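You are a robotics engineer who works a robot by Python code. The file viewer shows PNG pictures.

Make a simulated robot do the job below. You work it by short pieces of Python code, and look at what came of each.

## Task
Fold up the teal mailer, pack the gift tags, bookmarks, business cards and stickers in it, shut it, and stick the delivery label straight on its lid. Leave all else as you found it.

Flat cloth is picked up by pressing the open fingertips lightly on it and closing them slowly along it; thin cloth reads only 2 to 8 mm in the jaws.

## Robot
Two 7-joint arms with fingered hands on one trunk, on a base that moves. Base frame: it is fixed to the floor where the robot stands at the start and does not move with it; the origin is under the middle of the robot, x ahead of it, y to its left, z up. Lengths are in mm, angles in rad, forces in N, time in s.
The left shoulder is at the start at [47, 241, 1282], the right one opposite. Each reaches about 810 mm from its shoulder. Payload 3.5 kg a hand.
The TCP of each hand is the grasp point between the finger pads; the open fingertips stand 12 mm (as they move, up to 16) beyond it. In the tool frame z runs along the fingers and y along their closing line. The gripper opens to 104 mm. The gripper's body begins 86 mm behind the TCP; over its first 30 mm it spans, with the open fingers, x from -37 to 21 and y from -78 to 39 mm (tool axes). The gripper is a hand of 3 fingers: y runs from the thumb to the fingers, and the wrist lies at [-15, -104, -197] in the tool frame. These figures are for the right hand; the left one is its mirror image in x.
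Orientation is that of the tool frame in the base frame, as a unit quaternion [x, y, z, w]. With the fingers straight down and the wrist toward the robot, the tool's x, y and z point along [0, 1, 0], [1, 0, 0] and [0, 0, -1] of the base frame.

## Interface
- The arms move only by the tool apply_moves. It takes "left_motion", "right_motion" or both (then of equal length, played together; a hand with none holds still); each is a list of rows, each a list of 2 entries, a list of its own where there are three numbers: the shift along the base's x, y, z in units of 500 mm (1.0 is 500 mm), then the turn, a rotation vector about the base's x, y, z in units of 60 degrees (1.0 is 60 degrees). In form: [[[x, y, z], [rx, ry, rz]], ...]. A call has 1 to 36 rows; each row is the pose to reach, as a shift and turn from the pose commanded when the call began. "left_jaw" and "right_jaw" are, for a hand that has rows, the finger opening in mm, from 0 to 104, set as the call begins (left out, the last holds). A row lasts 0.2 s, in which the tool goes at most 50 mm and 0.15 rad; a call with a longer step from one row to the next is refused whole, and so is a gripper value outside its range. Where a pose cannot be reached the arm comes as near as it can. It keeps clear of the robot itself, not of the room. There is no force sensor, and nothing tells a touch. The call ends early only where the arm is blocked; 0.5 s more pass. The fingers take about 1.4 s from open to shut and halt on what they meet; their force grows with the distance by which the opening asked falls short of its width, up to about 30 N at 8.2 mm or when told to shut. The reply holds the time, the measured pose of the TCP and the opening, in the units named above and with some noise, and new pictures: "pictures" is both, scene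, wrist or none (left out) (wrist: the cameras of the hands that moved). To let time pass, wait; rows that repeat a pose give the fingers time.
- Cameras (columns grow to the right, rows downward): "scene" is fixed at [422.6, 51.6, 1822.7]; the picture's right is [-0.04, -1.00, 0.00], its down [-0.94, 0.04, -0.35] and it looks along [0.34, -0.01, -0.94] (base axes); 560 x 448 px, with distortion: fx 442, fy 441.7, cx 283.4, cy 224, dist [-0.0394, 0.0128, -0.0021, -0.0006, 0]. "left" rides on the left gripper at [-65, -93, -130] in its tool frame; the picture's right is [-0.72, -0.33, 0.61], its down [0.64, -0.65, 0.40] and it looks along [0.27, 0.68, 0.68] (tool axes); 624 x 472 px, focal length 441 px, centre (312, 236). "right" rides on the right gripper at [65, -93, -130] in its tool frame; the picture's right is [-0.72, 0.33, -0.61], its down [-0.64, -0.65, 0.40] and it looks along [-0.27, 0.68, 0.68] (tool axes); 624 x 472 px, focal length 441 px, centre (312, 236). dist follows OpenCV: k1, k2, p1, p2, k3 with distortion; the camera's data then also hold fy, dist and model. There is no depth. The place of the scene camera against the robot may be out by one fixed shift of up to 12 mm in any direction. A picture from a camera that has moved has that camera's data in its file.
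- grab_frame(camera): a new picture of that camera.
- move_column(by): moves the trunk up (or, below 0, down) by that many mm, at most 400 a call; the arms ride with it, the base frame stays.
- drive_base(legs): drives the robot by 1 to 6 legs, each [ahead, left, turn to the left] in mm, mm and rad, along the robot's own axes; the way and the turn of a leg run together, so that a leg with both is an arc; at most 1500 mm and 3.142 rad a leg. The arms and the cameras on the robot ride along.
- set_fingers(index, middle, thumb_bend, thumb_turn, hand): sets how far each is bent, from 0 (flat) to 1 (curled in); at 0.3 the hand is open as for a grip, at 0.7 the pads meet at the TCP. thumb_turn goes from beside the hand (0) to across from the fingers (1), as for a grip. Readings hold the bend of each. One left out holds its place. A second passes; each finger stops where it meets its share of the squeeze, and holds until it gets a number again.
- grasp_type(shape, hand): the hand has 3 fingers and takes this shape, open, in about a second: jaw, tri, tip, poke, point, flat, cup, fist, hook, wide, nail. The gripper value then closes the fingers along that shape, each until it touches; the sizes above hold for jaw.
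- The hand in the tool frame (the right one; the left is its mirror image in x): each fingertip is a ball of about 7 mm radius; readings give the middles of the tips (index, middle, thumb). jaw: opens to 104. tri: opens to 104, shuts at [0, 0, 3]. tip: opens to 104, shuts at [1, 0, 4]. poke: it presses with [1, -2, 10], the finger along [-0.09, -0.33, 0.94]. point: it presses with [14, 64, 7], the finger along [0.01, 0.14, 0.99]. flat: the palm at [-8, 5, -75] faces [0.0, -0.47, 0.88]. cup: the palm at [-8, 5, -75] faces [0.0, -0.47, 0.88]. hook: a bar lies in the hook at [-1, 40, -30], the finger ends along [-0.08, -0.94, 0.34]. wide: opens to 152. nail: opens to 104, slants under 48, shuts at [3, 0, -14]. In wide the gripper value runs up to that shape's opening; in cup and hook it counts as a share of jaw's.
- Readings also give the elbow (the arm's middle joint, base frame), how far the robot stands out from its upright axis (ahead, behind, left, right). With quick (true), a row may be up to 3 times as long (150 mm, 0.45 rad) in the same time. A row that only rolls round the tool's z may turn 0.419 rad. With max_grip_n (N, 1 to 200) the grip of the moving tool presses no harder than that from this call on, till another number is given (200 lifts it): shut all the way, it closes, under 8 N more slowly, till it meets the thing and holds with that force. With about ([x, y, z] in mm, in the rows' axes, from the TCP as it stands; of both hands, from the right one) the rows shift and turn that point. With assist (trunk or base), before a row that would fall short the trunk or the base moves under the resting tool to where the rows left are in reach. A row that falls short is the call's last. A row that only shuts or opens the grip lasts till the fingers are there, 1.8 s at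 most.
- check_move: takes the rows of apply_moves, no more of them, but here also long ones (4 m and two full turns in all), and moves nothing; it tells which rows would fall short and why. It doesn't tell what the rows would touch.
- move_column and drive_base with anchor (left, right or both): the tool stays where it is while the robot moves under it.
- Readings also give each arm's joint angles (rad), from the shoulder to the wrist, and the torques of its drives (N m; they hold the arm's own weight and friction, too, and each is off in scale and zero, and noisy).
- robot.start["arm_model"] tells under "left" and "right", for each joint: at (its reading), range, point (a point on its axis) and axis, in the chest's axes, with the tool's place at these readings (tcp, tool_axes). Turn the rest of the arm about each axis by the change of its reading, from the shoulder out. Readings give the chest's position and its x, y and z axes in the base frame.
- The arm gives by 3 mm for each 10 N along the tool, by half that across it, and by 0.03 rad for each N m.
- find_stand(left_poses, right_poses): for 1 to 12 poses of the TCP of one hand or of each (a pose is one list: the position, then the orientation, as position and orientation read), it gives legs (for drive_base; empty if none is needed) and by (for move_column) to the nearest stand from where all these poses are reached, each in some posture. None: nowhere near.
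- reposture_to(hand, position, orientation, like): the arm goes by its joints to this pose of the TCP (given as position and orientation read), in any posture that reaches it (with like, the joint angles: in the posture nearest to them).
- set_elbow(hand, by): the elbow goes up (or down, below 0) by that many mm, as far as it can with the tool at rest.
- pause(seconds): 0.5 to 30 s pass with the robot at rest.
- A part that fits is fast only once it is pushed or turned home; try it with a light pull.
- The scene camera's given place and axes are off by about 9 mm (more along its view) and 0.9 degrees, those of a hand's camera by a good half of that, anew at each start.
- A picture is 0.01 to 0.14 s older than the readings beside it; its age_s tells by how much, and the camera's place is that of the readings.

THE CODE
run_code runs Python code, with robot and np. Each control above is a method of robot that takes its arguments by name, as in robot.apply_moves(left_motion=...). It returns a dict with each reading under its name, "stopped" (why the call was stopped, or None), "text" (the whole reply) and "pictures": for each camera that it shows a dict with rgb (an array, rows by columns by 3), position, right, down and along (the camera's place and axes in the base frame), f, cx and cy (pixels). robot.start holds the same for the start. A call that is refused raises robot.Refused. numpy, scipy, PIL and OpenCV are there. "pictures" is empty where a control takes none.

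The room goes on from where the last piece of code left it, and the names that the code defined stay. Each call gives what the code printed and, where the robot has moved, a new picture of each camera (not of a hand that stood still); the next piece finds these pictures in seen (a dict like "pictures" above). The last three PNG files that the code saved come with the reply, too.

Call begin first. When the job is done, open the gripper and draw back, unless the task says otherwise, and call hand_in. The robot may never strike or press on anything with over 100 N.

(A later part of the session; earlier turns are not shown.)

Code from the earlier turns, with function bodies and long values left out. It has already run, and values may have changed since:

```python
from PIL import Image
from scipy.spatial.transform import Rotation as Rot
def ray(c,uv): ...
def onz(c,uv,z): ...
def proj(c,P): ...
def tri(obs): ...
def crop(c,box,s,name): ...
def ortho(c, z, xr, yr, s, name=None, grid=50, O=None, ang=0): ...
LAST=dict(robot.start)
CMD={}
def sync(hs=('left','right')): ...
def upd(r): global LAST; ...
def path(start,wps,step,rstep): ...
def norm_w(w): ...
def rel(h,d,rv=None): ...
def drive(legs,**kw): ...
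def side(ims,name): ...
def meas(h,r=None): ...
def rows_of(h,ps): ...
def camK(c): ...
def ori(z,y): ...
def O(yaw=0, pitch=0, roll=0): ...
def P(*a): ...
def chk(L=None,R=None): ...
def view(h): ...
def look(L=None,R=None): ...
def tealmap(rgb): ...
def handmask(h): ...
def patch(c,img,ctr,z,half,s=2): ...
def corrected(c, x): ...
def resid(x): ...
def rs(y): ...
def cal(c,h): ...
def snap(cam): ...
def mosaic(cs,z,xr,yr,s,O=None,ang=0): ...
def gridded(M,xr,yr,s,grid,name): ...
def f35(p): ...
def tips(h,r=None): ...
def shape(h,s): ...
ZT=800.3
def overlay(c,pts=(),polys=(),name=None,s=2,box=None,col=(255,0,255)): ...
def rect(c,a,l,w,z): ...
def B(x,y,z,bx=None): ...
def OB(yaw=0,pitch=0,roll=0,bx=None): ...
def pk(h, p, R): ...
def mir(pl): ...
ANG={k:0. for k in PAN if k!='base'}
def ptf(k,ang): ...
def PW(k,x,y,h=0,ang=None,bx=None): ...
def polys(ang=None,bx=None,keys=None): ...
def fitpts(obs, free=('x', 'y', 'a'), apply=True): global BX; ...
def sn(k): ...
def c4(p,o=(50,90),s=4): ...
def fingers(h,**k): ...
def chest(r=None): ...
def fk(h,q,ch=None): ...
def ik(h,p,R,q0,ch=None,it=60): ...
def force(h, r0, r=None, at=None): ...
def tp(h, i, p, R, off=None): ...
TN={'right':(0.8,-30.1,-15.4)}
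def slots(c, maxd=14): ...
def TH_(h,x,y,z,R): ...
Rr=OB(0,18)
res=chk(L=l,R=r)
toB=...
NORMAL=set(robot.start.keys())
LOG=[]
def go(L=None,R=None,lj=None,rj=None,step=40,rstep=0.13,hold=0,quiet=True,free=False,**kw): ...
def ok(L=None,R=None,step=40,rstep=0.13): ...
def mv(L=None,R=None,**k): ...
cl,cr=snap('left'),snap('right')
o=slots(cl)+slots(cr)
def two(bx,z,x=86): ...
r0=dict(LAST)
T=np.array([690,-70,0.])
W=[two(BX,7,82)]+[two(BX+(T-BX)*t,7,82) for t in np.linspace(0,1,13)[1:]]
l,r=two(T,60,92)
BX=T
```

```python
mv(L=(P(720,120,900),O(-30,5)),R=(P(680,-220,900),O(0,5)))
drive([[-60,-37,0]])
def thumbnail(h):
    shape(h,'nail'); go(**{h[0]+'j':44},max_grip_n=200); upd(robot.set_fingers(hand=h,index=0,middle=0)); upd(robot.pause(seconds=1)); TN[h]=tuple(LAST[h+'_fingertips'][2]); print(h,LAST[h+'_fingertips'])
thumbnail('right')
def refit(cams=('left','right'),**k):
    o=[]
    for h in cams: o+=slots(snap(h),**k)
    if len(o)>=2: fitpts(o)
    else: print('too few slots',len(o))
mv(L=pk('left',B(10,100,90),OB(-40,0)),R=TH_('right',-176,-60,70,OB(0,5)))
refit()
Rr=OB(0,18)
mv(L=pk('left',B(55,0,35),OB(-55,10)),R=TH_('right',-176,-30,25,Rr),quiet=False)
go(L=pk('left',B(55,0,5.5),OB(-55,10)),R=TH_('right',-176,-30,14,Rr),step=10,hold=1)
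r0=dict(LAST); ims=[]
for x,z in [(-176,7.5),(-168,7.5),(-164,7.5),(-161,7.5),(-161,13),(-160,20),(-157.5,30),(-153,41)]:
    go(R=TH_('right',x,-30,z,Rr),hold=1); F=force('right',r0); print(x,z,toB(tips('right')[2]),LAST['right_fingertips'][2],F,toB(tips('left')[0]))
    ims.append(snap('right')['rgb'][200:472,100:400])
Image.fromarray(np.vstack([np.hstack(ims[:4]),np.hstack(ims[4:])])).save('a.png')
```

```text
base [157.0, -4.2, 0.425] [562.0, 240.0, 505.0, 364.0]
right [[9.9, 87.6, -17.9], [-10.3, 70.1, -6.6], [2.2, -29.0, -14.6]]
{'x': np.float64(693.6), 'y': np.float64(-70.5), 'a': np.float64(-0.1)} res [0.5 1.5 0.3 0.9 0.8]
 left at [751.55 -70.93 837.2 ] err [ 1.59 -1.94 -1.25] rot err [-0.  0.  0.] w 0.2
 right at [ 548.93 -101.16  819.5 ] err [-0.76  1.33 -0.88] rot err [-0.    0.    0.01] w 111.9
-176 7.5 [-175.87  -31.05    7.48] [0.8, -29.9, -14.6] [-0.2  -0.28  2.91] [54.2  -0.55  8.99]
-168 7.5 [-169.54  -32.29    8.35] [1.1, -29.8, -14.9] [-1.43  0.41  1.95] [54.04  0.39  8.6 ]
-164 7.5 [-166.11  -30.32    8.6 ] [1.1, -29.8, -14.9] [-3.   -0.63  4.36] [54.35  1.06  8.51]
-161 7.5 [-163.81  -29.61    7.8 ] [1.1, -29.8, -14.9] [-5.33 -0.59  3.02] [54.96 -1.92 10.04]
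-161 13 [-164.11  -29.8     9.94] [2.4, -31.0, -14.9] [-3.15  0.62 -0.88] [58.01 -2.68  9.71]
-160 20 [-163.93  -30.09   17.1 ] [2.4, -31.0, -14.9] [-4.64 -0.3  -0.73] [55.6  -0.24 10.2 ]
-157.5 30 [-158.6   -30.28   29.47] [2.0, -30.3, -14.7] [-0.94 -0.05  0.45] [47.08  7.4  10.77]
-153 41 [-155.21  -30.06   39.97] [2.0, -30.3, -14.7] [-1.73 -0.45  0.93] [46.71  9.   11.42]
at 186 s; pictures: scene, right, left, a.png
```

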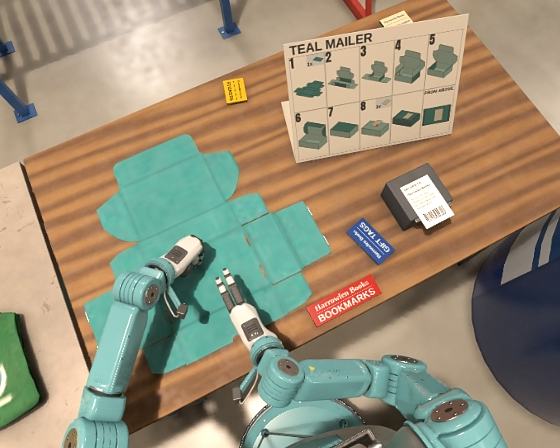

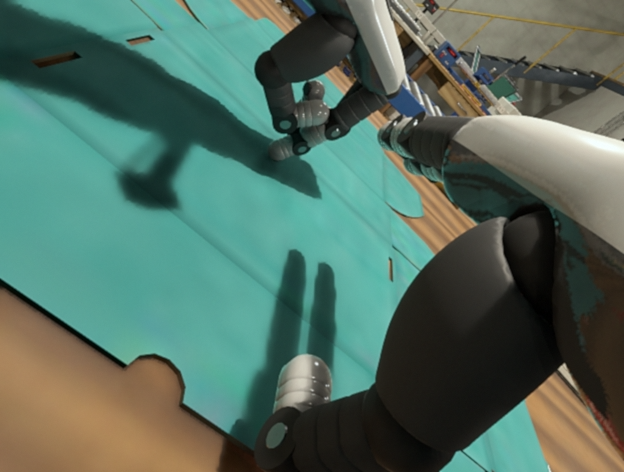

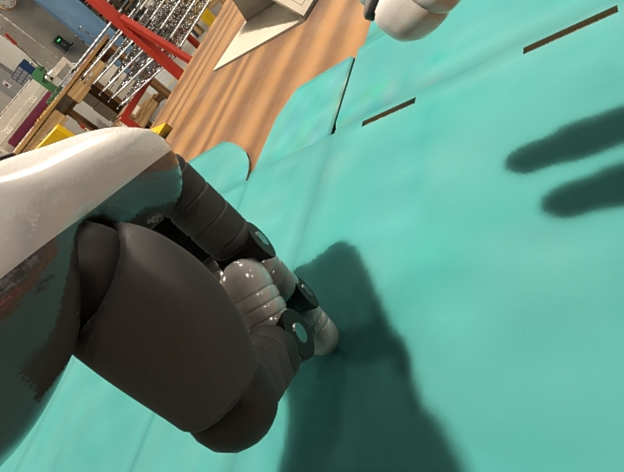

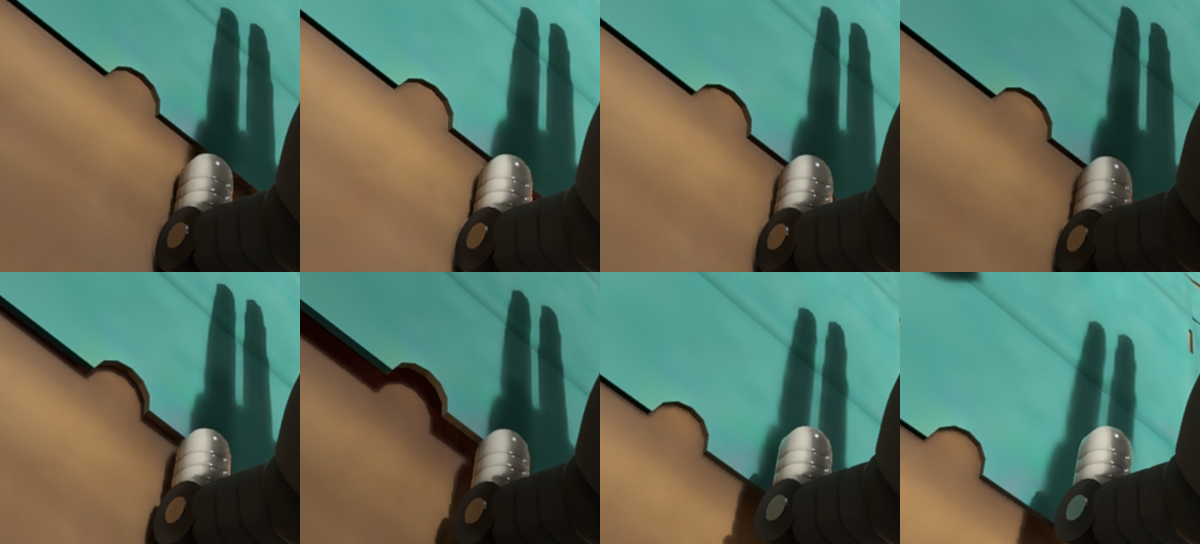

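```python
mv(L=pk('left',B(10,100,90),OB(-50,0)),R=TH_('right',-176,-60,70,OB(0,5)))
shape('left','jaw'); go(lj=0,max_grip_n=200); print(LAST['left_fingertips'])
refit()
HL=OB(-70,0)
mv(L=(B(-50,55,35),HL),R=TH_('right',-176,-30,25,Rr),quiet=False)
l0=dict(LAST)
go(L=(B(-50,55,8),HL),R=TH_('right',-176,-30,14,Rr),step=10,hold=1); print(force('left',l0),[toB(t) for t in tips('left')])
r0=dict(LAST); ims=[]
def arc(th,pre=4): 
    t=np.radians(th); return (-82-(78-pre)*np.cos(t)-4.5,1+(78-pre)*np.sin(t)+6.5)
for x,z in [(-176,7.5),(-165,7.5)]+[arc(t) for t in (0,5,11,18,30,45)]:
    go(R=TH_('right',x,-30,z,Rr),hold=1,step=5); F=force('right',r0); print(round(x),round(z),toB(tips('right')[2]),LAST['right_fingertips'][2],F,toB(tips('left')[0]))
    ims.append(snap('right')['rgb'][200:472,100:400])
Image.fromarray(np.vstack([np.hstack(ims[:4]),np.hstack(ims[4:])])).save('a.png')
```

```text
[[-5.8, 2.6, 4.4], [10.9, 1.6, 4.0], [-0.4, -5.7, 3.3]]
{'x': np.float64(695.2), 'y': np.float64(-70.9), 'a': np.float64(-0.1)} res [0.8 1.  0.6 1.7 0.6 0.3]
 left at [645.47 -17.48 835.6 ] err [ 0.14 -1.65  0.3 ] rot err [-0.    0.   -0.01] w 0.0
 right at [ 552.48 -105.42  821.  ] err [ 1.21 -2.55  0.62] rot err [-0.01  0.    0.  ] w 111.8
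OFF left at [646.16 -16.92 814.9 ] err [ 0.84 -1.08  6.6 ] rot err [-0.01 -0.   -0.  ] w 0.0
[ 0.71  1.58 13.62] [array([-54.56,  49.7 ,  11.63]), array([-38.83,  57.1 ,  12.38]), array([-48.96,  57.18,  14.17])]
-176 8 [-177.66  -30.29    8.95] [2.0, -30.3, -14.7] [0.09 0.14 0.48] [-54.1   50.61  10.83]
-165 8 [-166.23  -30.69    9.3 ] [1.0, -30.1, -14.8] [-1.11 -0.16  1.19] [-54.1   50.61  10.84]
-160 8 [-163.2   -28.56    9.17] [1.5, -30.0, -15.4] [-4.62 -1.2   0.86] [-53.83  50.71  10.93]
-160 14 [-162.45  -29.31   12.06] [1.5, -32.3, -13.5] [-4.17 -0.52 -0.45] [-53.52  50.68  10.93]
-159 22 [-160.21  -29.26   23.67] [1.1, -30.3, -14.5] [-1.18 -0.28  0.99] [-54.59  49.83  11.63]
-157 30 [-158.36  -29.54   30.87] [1.1, -30.3, -14.5] [-1.06 -0.58  0.78] [-54.63  49.74  11.63]
-151 44 [-152.57  -30.09   46.07] [1.1, -30.3, -14.5] [-1.6  -0.75  0.98] [-52.83  50.49   9.43]
-139 60 [-140.73  -29.42   61.77] [1.1, -30.3, -14.5] [-1.87 -0.57  1.08] [-55.17  52.29  10.49]
at 206 s; pictures: scene, right, left, a.png
```

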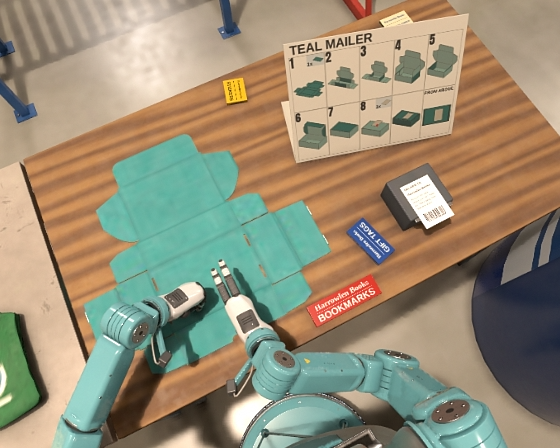

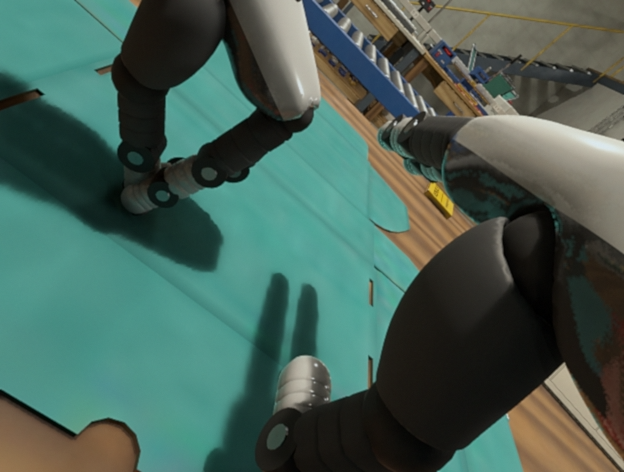

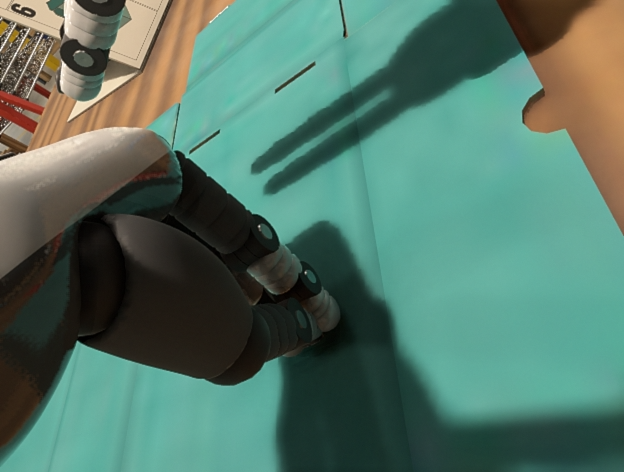

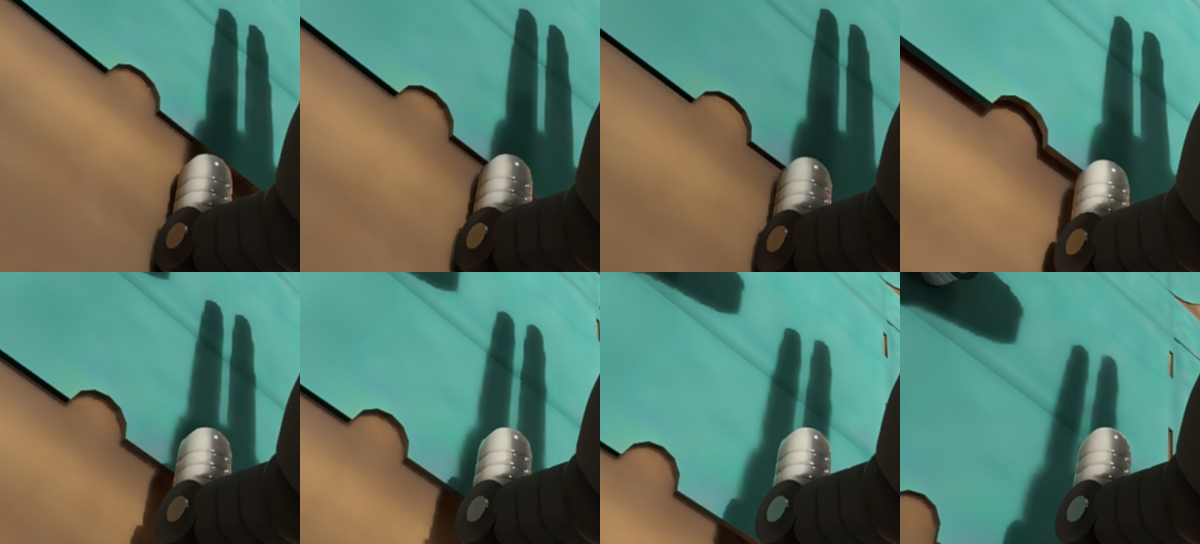

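```python
mv(L=(P(640,100,900),O(-30,0)),R=(P(540,-250,900),O(0,0)))
shape('right','jaw'); go(rj=72)
mv(R=(P(507.5,-325,850),O(0)))
go(R=(P(507.5,-325,812.3),O(0)),step=15,hold=1,quiet=False)
go(rj=20,max_grip_n=10,quiet=False)
go(R=(P(507.5,-325,860),O(0)),step=15)
mv(R=[(P(700,-380,860),O(0)),(P(750,-465,860),O(0))],step=30)
go(R=(P(750,-465,813),O(0)),step=12,hold=1,quiet=False)
go(rj=72,max_grip_n=200)
go(R=(P(750,-465,900),O(0)))
mv(R=(P(700,-330,900),O(0)))
```

```text
('right hand would fall short', 'row 2 (row 2: joint 4, 6 at its end (1 is at the shoulder); short by 33.0 mm and 0.07 rad; the last pose is in reach with the trunk moved by 50.0 mm; with assist the robot looks for a place from which the rows are in reach)')
Traceback (most recent call last):
  File "code36", line 2, in <module>
    mv(L=(P(640,100,900),O(-30,0)),R=(P(540,-250,900),O(0,0)))
    ~~^^^^^^^^^^^^^^^^^^^^^^^^^^^^^^^^^^^^^^^^^^^^^^^^^^^^^^^^
  File "code32", line 42, in mv
    if not ok(L,R): raise RuntimeError('not in reach')
                    ^^^^^^^^^^^^^^^^^^^^^^^^^^^^^^^^^^
RuntimeError: not in reach
at 206 s; pictures: scene
```

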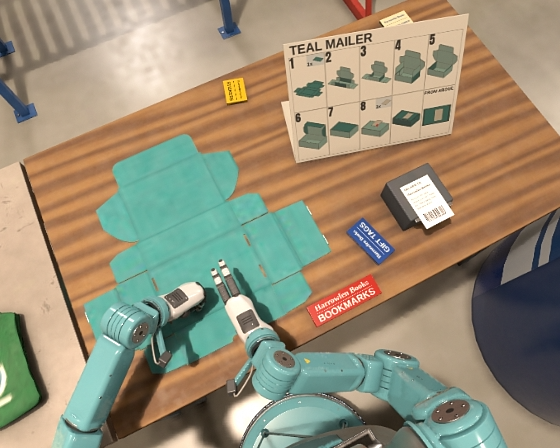

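```python
def column(by):
    upd(robot.move_column(by=by)); sync(); print('chest',chest()[0])
go(L=rel('left',(0,0,25)))
column(90)
mv(L=(P(640,100,920),O(-30,0)),R=(P(540,-250,900),O(0,0)))
shape('right','jaw'); go(rj=72)
mv(R=(P(507.5,-325,850),O(0)))
go(R=(P(507.5,-325,812.3),O(0)),step=15,hold=1,quiet=False)
go(rj=20,max_grip_n=10,quiet=False)
go(R=(P(507.5,-325,860),O(0)),step=15)
ok(R=[(P(700,-380,860),O(0)),(P(750,-465,860),O(0)),(P(750,-465,813),O(0))])
```

```text
chest [ 177.06  -67.48 1242.7 ]
 right at [ 508.9  -325.04  812.6 ] err [ 1.4  -0.04  0.3 ] rot err [ 0.   -0.    0.01] w 72.7
 right at [ 508.85 -324.91  812.8 ] err [1.35 0.09 0.5 ] rot err [ 0.   -0.    0.01] w 44.8
at 217 s; pictures: scene, right, left
```

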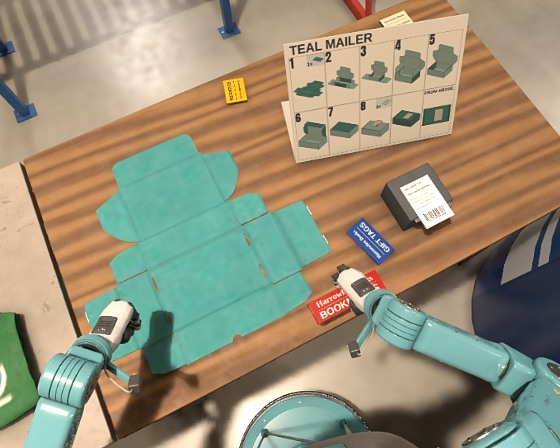

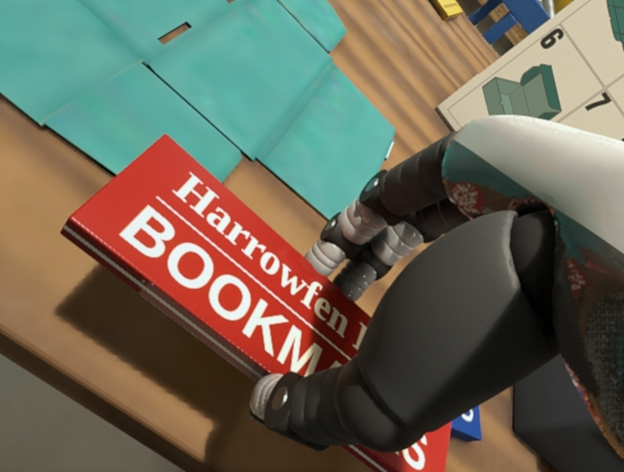

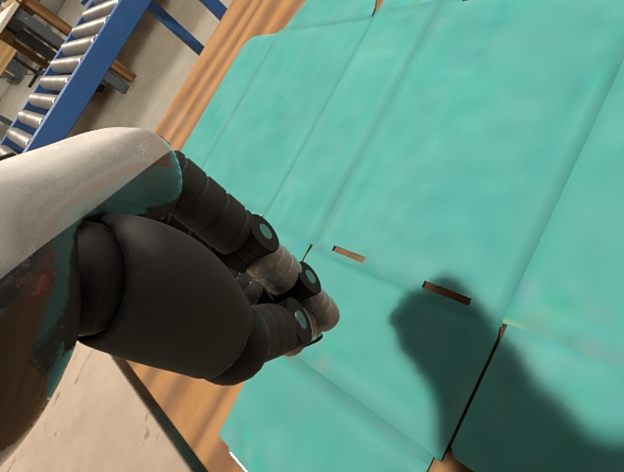

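```python
mv(R=[(P(750,-370,860),O(0)),(P(750,-455,855),O(0))],step=30)
go(R=(P(750,-455,813),O(0)),step=12,hold=1,quiet=False)
go(rj=72,max_grip_n=200)
go(R=(P(750,-455,880),O(0)))
mv(R=(P(750,-330,880),O(0)))
shape('left','poke');shape('right','poke')
def two(bx,z,x=86): return pk('left',B(x,250,z,bx),OB(0,10,0,bx)),pk('right',B(x,-250,z,bx),OB(5,10,0,bx))
l,r=two(BX,40,92); mv(L=l,R=r,quiet=False)
l,r=two(BX,7,92); go(L=l,R=r,step=10,hold=1)
T=np.array([590,-70,0.])
W=[two(BX,7,82)]+[two(BX+(T-BX)*t,7,82) for t in np.linspace(0,1,9)[1:]]
go(L=[w[0] for w in W],R=[w[1] for w in W],hold=1)
l,r=two(T,70,92); go(L=l,R=r); BX=T
overlay(snap('scene'),[],polys(),'a.png',4,(50,120,350,420));
```

```text
right at [ 747.74 -454.66  812.8 ] err [-2.26  0.34 -0.2 ] rot err [ 0.   -0.    0.01] w 43.5
 left at [785.09 178.22 844.2 ] err [-2.02 -2.7   0.75] rot err [-0.    0.   -0.01] w 0.0
 right at [ 785.47 -321.84  844.1 ] err [-0.95  1.27  0.65] rot err [-0. -0.  0.] w 0.2
at 235 s; pictures: scene, right, left, a.png
```

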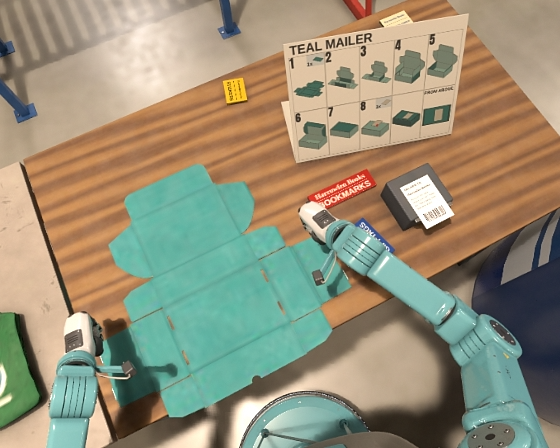

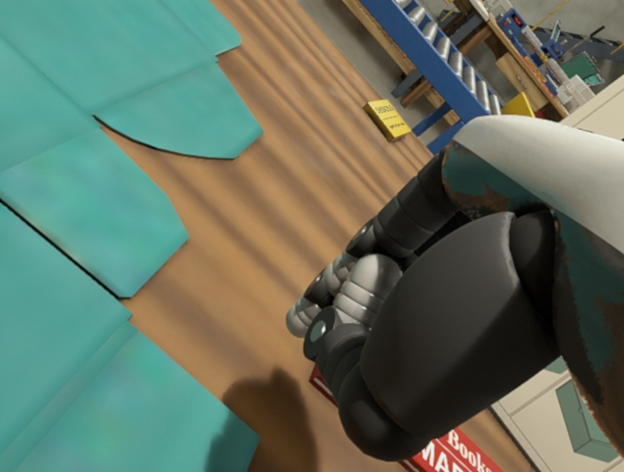

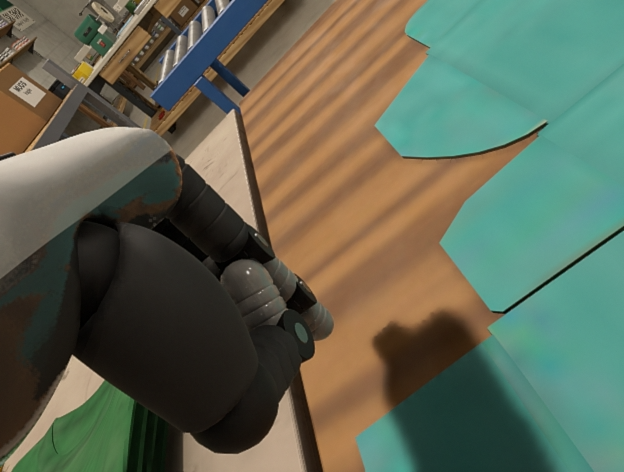

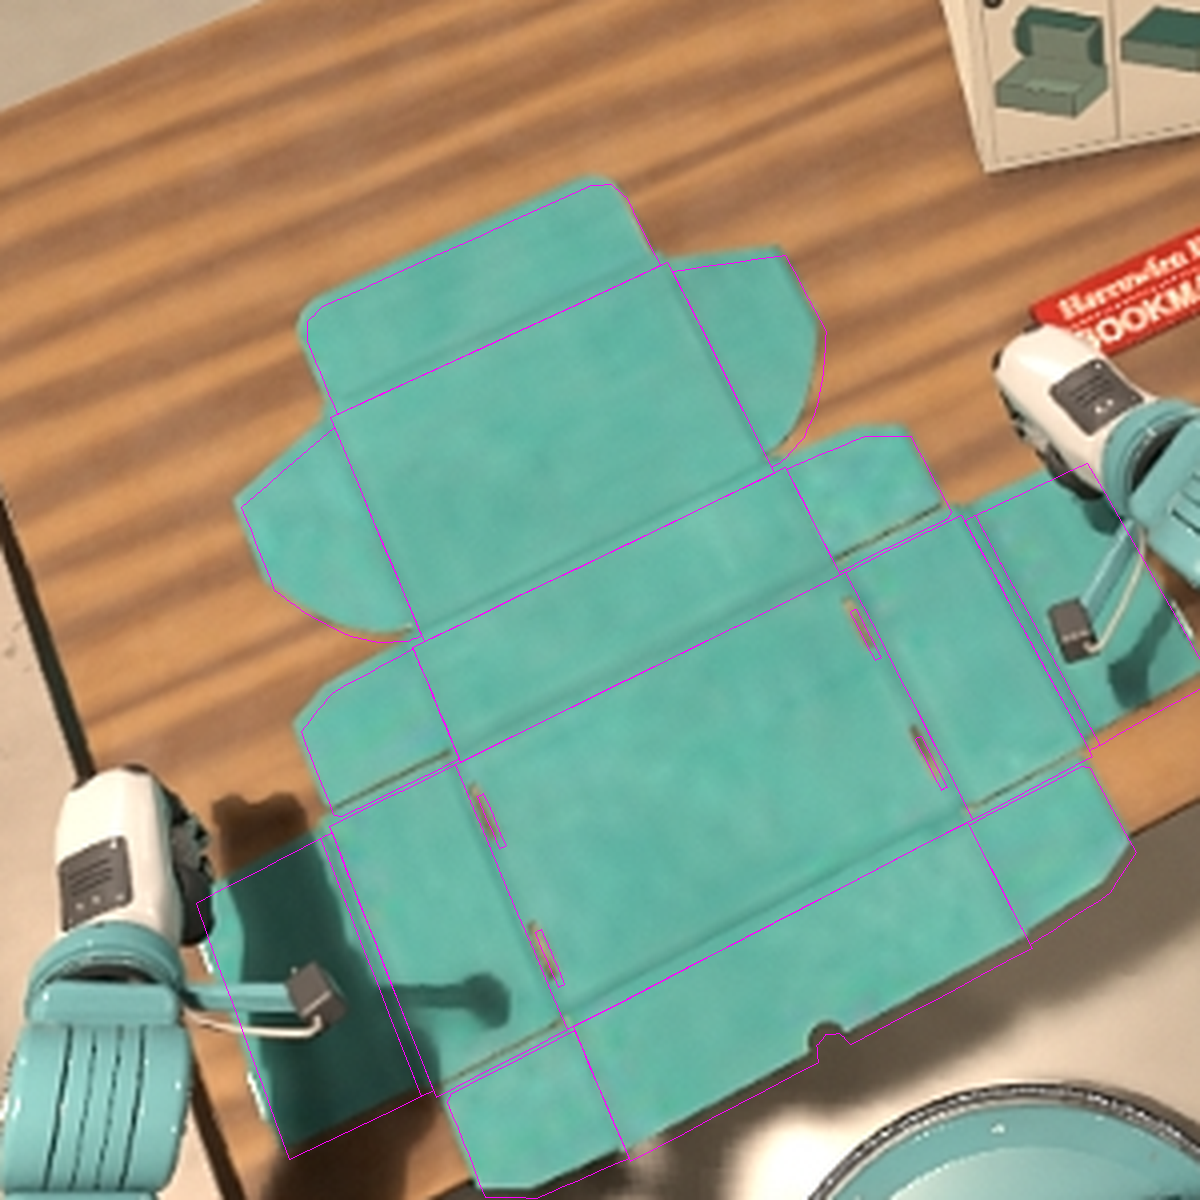

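```python
BX=np.array([595,-69,0.])
drive([[-110,0,0]])
shape('left','jaw'); go(lj=0,max_grip_n=200); thumbnail('right')
mv(L=(B(10,100,100),OB(-45,0)),R=TH_('right',-176,-60,80,OB(0,5)))
refit()
Rr=OB(0,22); HL=OB(-60,0)
mv(L=(B(35,45,35),HL),R=[TH_('right',-185,-55,30,Rr),TH_('right',-185,-55,-14,Rr)],quiet=False)
l0=dict(LAST)
go(L=(B(35,45,9),HL),R=TH_('right',-149,-55,-14,Rr),step=10,hold=1); print(force('left',l0),toB(tips('right')[2]))
r0=dict(LAST)
def farc(th,r=67,off=8.5):
    t=np.radians(th); return (-82-r*np.cos(t)-off*np.sin(t),1+r*np.sin(t)-off*np.cos(t))
def FW(th,y=-55,R=None,r=67): x,z=farc(th,r); return TH_('right',x,y,z,R or Rr)
ims=[]
for a,b in [(0,15),(15,30),(30,45),(45,60)]:
    go(R=[FW(t) for t in np.linspace(a,b,4)[1:]],hold=1); print(b,toB(tips('right')[2]),force('right',r0),toB(tips('left')[0]))
    ims.append(snap('right')['rgb'][:,:450])
go(R=[FW(t) for t in np.linspace(60,5,12)[1:]],hold=1)
Image.fromarray(np.vstack([np.hstack(ims[:2]),np.hstack(ims[2:])])).save('a.png')
```

```text
base [56.8, -44.4, 0.427] [580.0, 240.0, 482.0, 474.0]
right [[10.7, 91.0, -19.7], [-10.2, 68.0, -7.3], [1.8, -30.2, -14.8]]
{'x': np.float64(599.2), 'y': np.float64(-69.0), 'a': np.float64(0.4)} res [2.  1.1 2.6 1.7 1.9 4.5 1.5]
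 left at [634.69 -23.99 836.2 ] err [ 0.81 -0.25  0.9 ] rot err [-0. -0. -0.] w 0.0
 right at [ 448.96 -127.55  783.9 ] err [ 0.89 -0.83  0.01] rot err [ 0.  0. -0.] w 111.9
[-0.31  1.43  9.34] [-148.52  -56.03  -13.37]
15 [-149.77  -55.67    9.16] [ 0.05  0.06 -2.25] [30.99 40.39 11.42]
30 [-144.67  -57.59   26.32] [-3.28 -0.64 -2.44] [31.95 39.84 13.82]
45 [-137.54  -56.09   41.28] [-7.73 -2.22 -1.58] [33.36 38.29 15.81]
60 [-124.64  -56.91   53.53] [-7.14 -2.44 -1.58] [33.69 37.58 14.61]
at 258 s; pictures: scene, right, left, a.png
```

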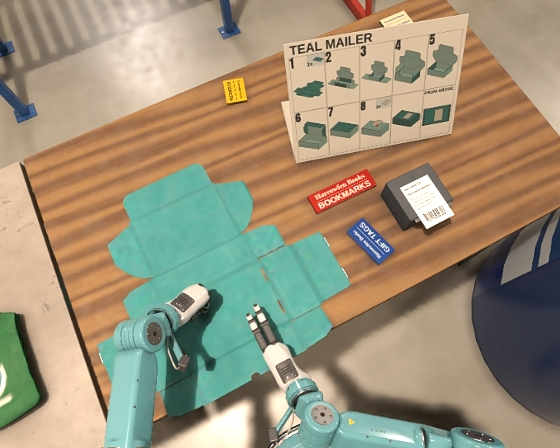

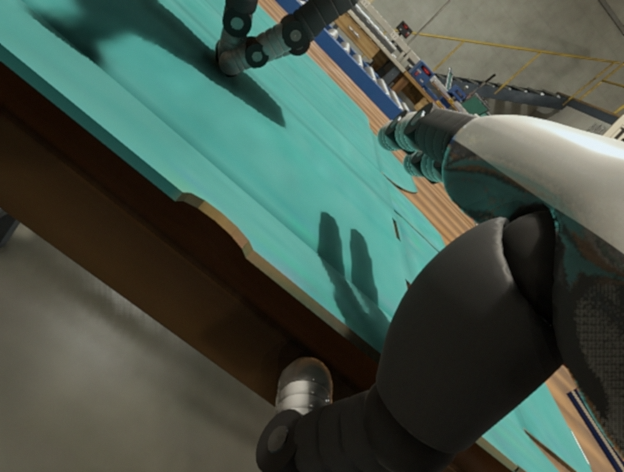

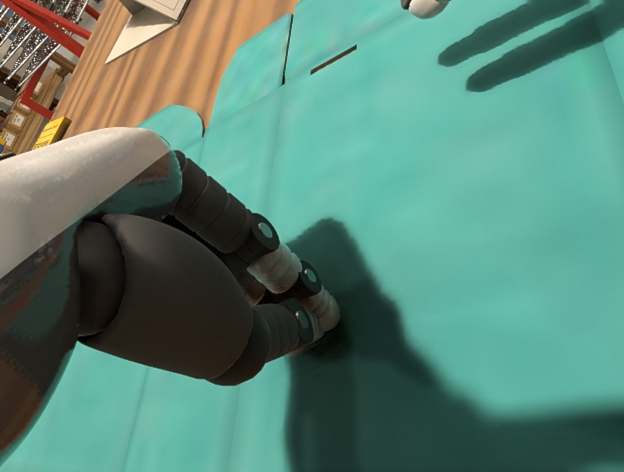

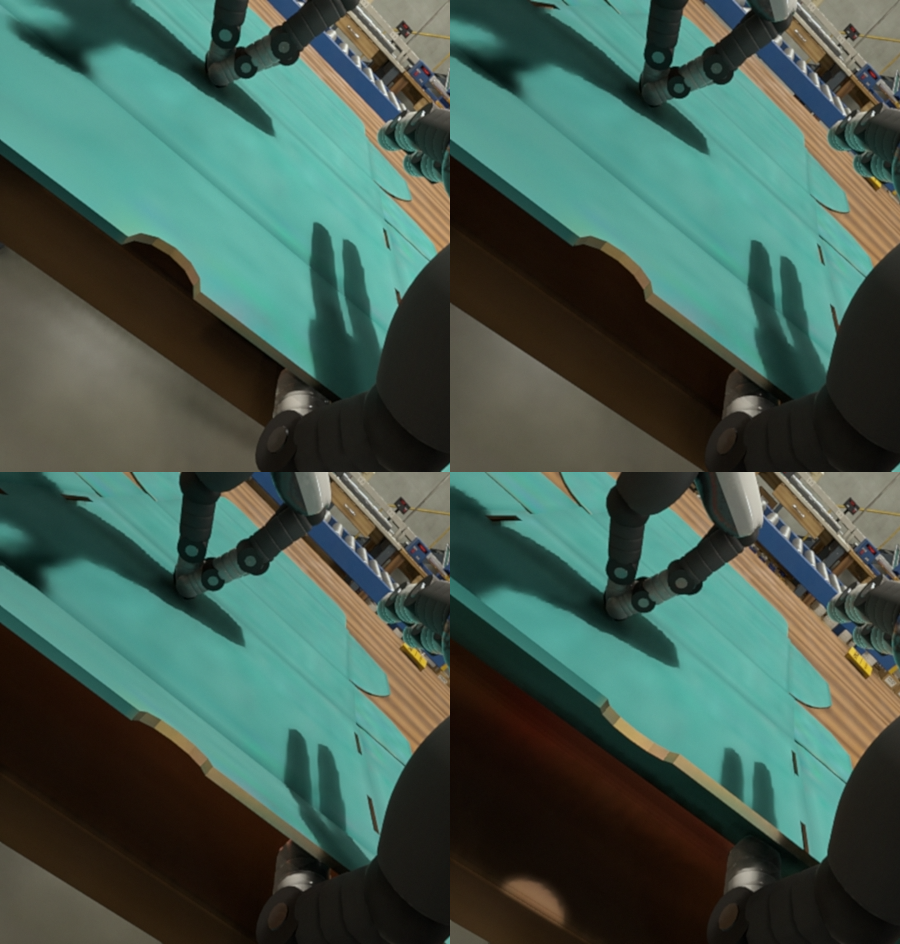

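```python
cr=sn('right'); cl=sn('left'); cs=sn('scene')
fitpts([(cr,(181,197),'F',-160,10),(cr,(248,254),'F',-160,-10)]+slots(cl)+[(cr,(397,229),'base',42.5,-119.5),(cs,(165,409),'Fel',-141,199.5),(cs,(332,326),'Fer',-141,-199.5),(cs,(349.5,285),'Ir',-76,-287.5)],('x','y','a','F'))
overlay(cr,[],polys(),'a.png',2); overlay(cs,[],polys(),'b.png',3.5,(70,140,370,440));
```

```text
{'x': np.float64(601.7), 'y': np.float64(-72.0), 'a': np.float64(0.4), 'F': np.float64(18.6)} res [3.  4.1 2.3 5.5 4.5 1.4 1.4]
at 258 s; pictures: a.png, b.png
```

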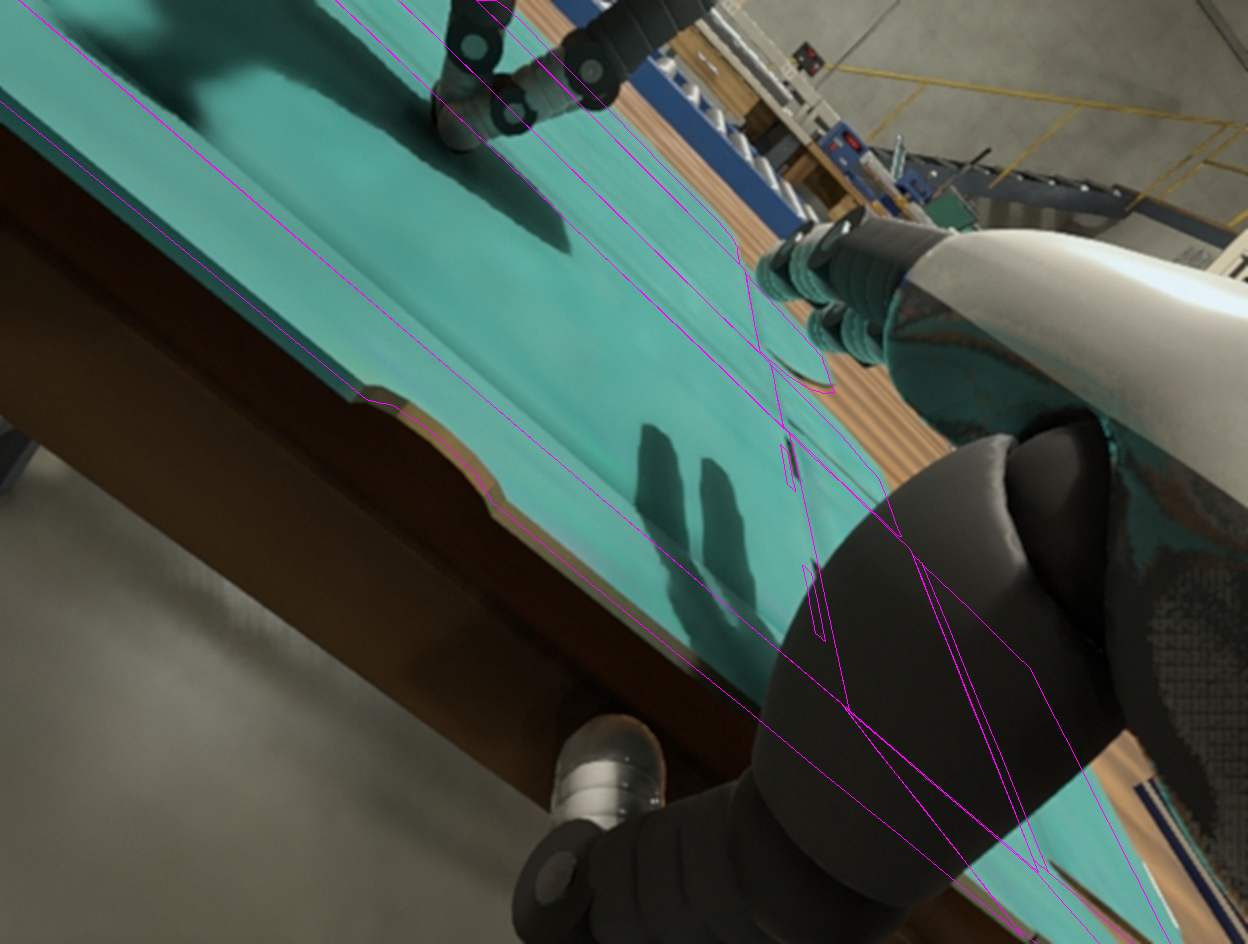

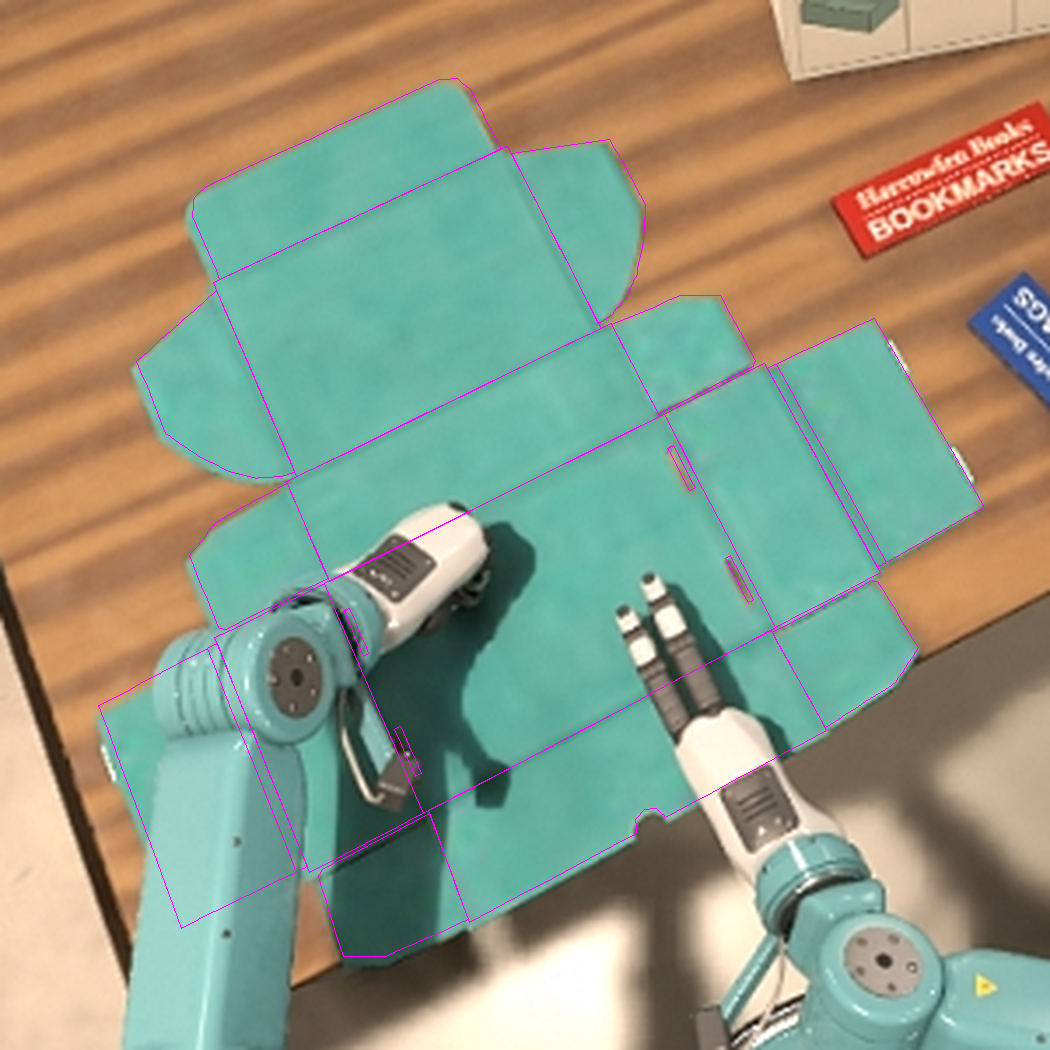

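```python
go(L=(B(35,45,7),HL),hold=1)
def FP(t): return FW(t,R=OB(0,np.interp(t,[0,40,90,130],[22,22,12,0])),r=np.interp(t,[0,45,90],[69,69,64]))
ims=[]
for a,b in [(5,45),(45,75),(75,100),(100,120)]:
    go(R=[FP(t) for t in np.linspace(a,b,6)[1:]],hold=1); print(b,toB(tips('right')[2]),force('right',r0),toB(tips('left')[0]))
    ims.append(snap('right')['rgb'][:,:450]); 
cs1=snap('scene'); cl1=snap('left')
go(R=[FP(t) for t in np.linspace(120,50,12)[1:]],hold=1)
Image.fromarray(np.vstack([np.hstack(ims[:2]),np.hstack(ims[2:])])).save('a.png')
ANG['F']=120; I1=overlay(cs1,[],polys(),None,2.5,(100,200,370,440)); ANG['F']=90; I2=overlay(snap('scene'),[],polys(),None,2.5,(100,200,370,440)); side([I1,I2],'b.png')
```

```text
OFF left at [637.27 -28.47 812.  ] err [ 0.86 -1.66  4.7 ] rot err [-0.01 -0.    0.  ] w 0.0
45 [-139.45  -55.39   43.61] [-3.63 -1.54 -2.07] [30.56 40.21 12.11]
75 [-108.28  -57.76   61.37] [-5.7  -2.16 -1.01] [31.01 40.22 11.79]
100 [-79.42 -57.09  65.04] [-6.11 -1.23 -1.11] [30.73 40.59  8.67]
120 [-59.43 -57.16  62.92] [-4.14 -0.69 -3.07] [30.59 40.54  8.67]
at 268 s; pictures: scene, right, left, a.png, b.png
```

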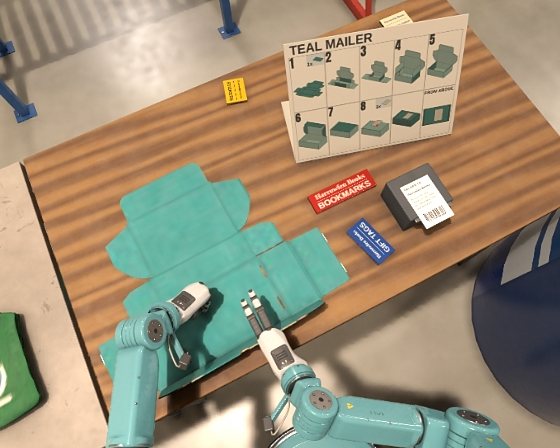

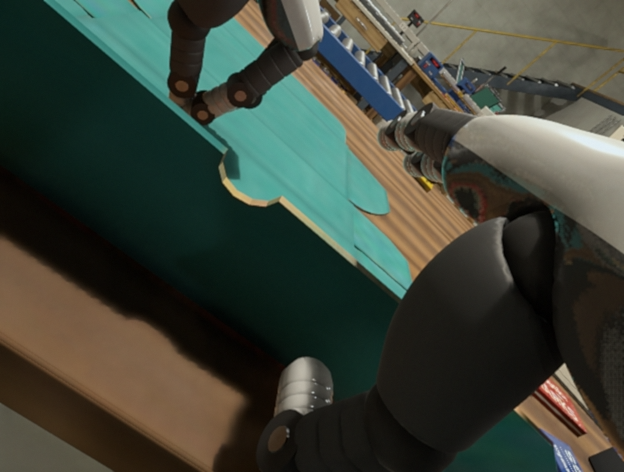

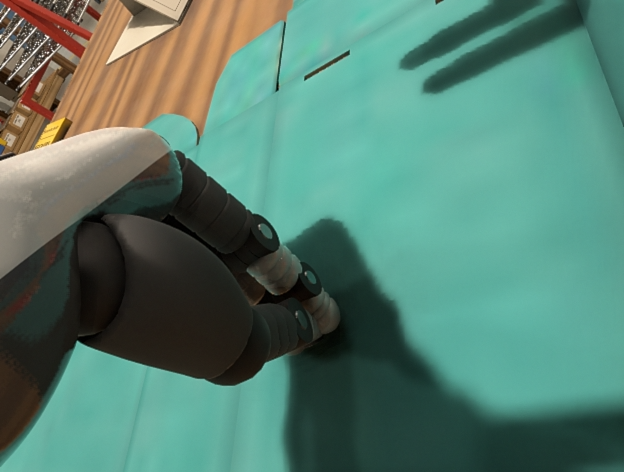

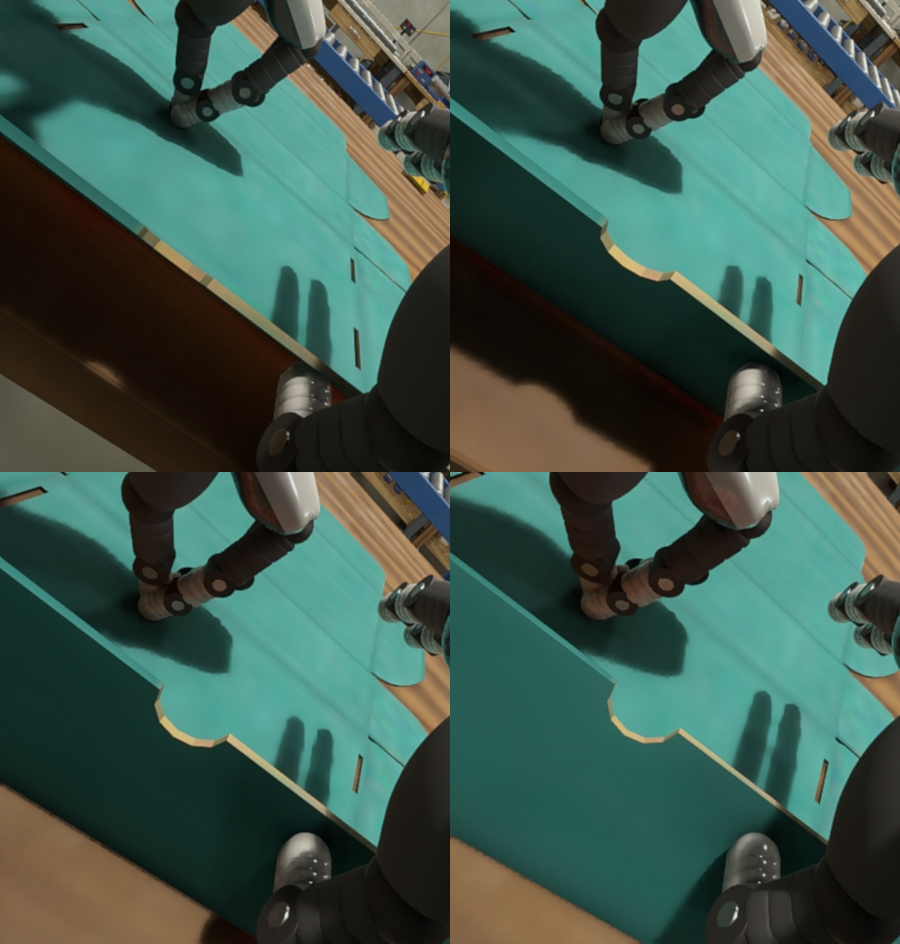

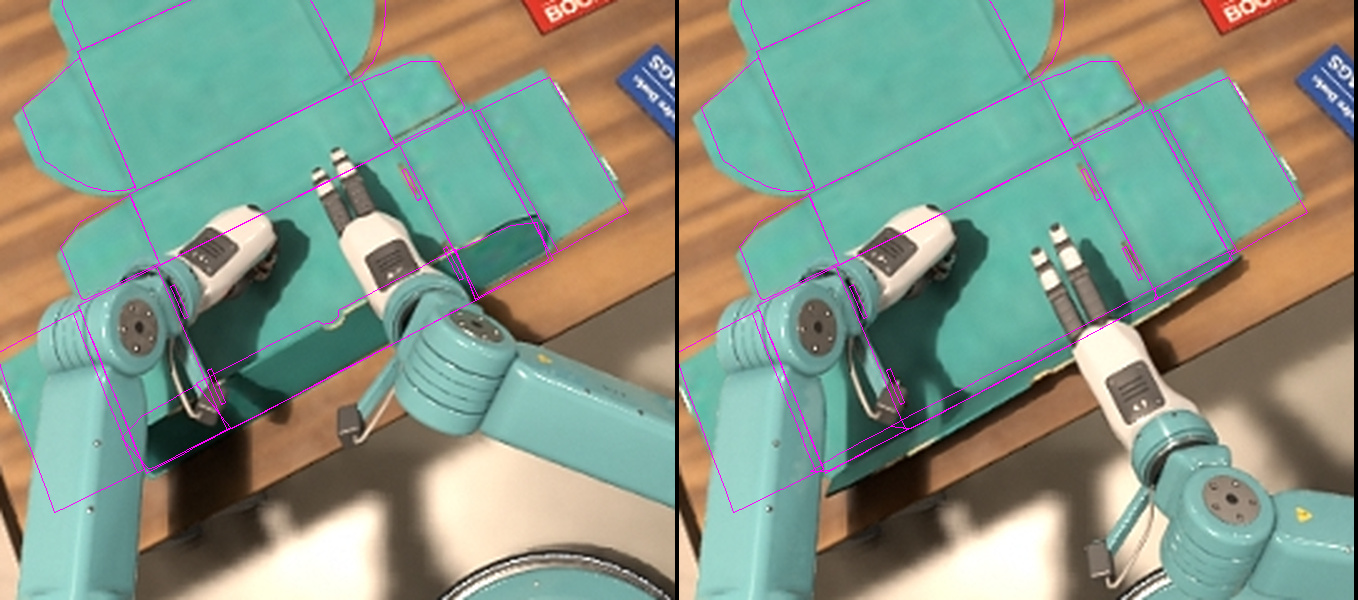

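```python
cr=sn('right'); cl=sn('left'); cs=sn('scene')
fitpts([(cr,(227,150),'F',-160,10),(cr,(280,199),'F',-160,-10)]+slots(cl)+[(cs,(324.5,227),'Ir',76,-287.5),(cs,(348.5,282),'Ir',-76,-287.5),(cs,(106,246),'Wl',287,184)],('x','y','a','F'))
upd(robot.pause(seconds=20))
c2=snap('right')
side([overlay(cr,[],polys(),None,2,(100,80,400,300)),overlay(c2,[],polys(),None,2,(100,80,400,300))],'a.png')
```

```text
{'x': np.float64(604.8), 'y': np.float64(-73.7), 'a': np.float64(1.9), 'F': np.float64(73.2)} res [3.7 4.3 2.5 7.4 2.5 1.8]
at 288 s; pictures: scene, a.png
```

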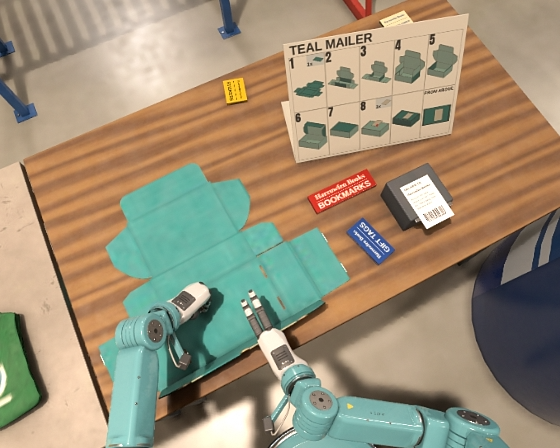

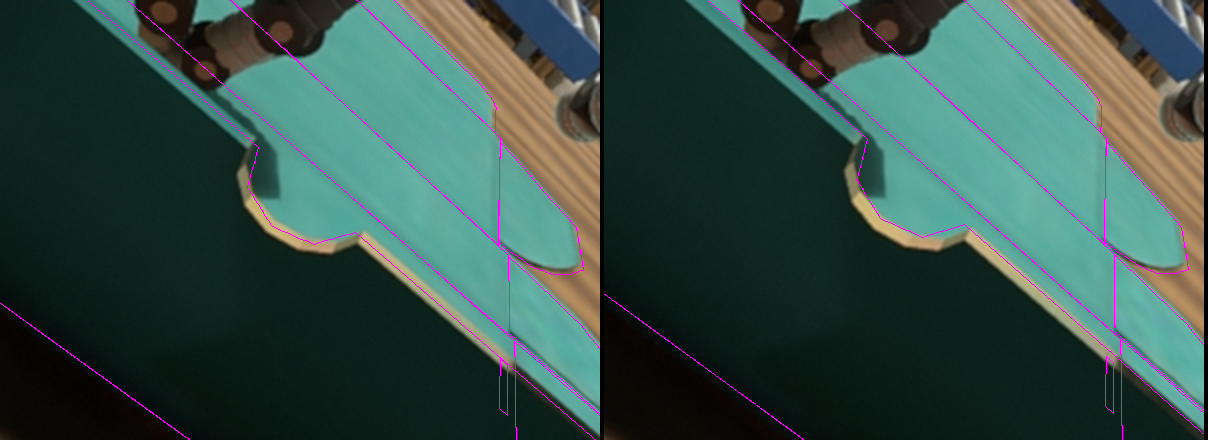

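```python
go(L=rel('left',(0,0,40)),R=rel('right',(-20,0,10)))
mv(L=(B(40,130,130),OB(-70,0)),R=TH_('right',-130,-90,130,OB(0,5)))
shape('left','flat'); print(LAST['left_bend'],LAST['left_fingertips'])
ims=[]
for tb,tt in [(0,0),(1,0),(0,0.4),(1,0.5)]:
    upd(robot.set_fingers(hand='left',index=0,middle=0,thumb_bend=tb,thumb_turn=tt)); upd(robot.pause(seconds=2)); print(tb,tt,LAST['left_bend'],LAST['left_fingertips'])
    ims.append(snap('right')['rgb'][:300,:450])
Image.fromarray(np.vstack([np.hstack(ims[:2]),np.hstack(ims[2:])])).save('a.png')
```

```text
[0.04, 0.03, 0.71, 0.29] [[-12.4, 90.4, -17.8], [11.6, 101.7, -14.4], [-42.0, 54.9, -46.3]]
0 0 [0.0, 0.0, 0.02, 0.0] [[-10.7, 96.4, -25.4], [10.3, 106.2, -19.9], [-107.6, -46.2, -89.4]]
1 0 [0.0, 0.0, 0.96, 0.0] [[-10.7, 96.4, -25.4], [10.3, 106.2, -19.9], [-39.9, 43.7, -52.6]]
0 0.4 [0.0, 0.0, 0.05, 0.38] [[-10.7, 96.4, -25.4], [10.3, 106.2, -19.9], [-83.4, -68.3, -40.5]]
1 0.5 [0.0, 0.0, 1.0, 0.07] [[-10.7, 96.4, -25.4], [10.3, 106.2, -19.9], [-35.8, 39.9, -46.7]]
at 305 s; pictures: scene, right, left, a.png
```

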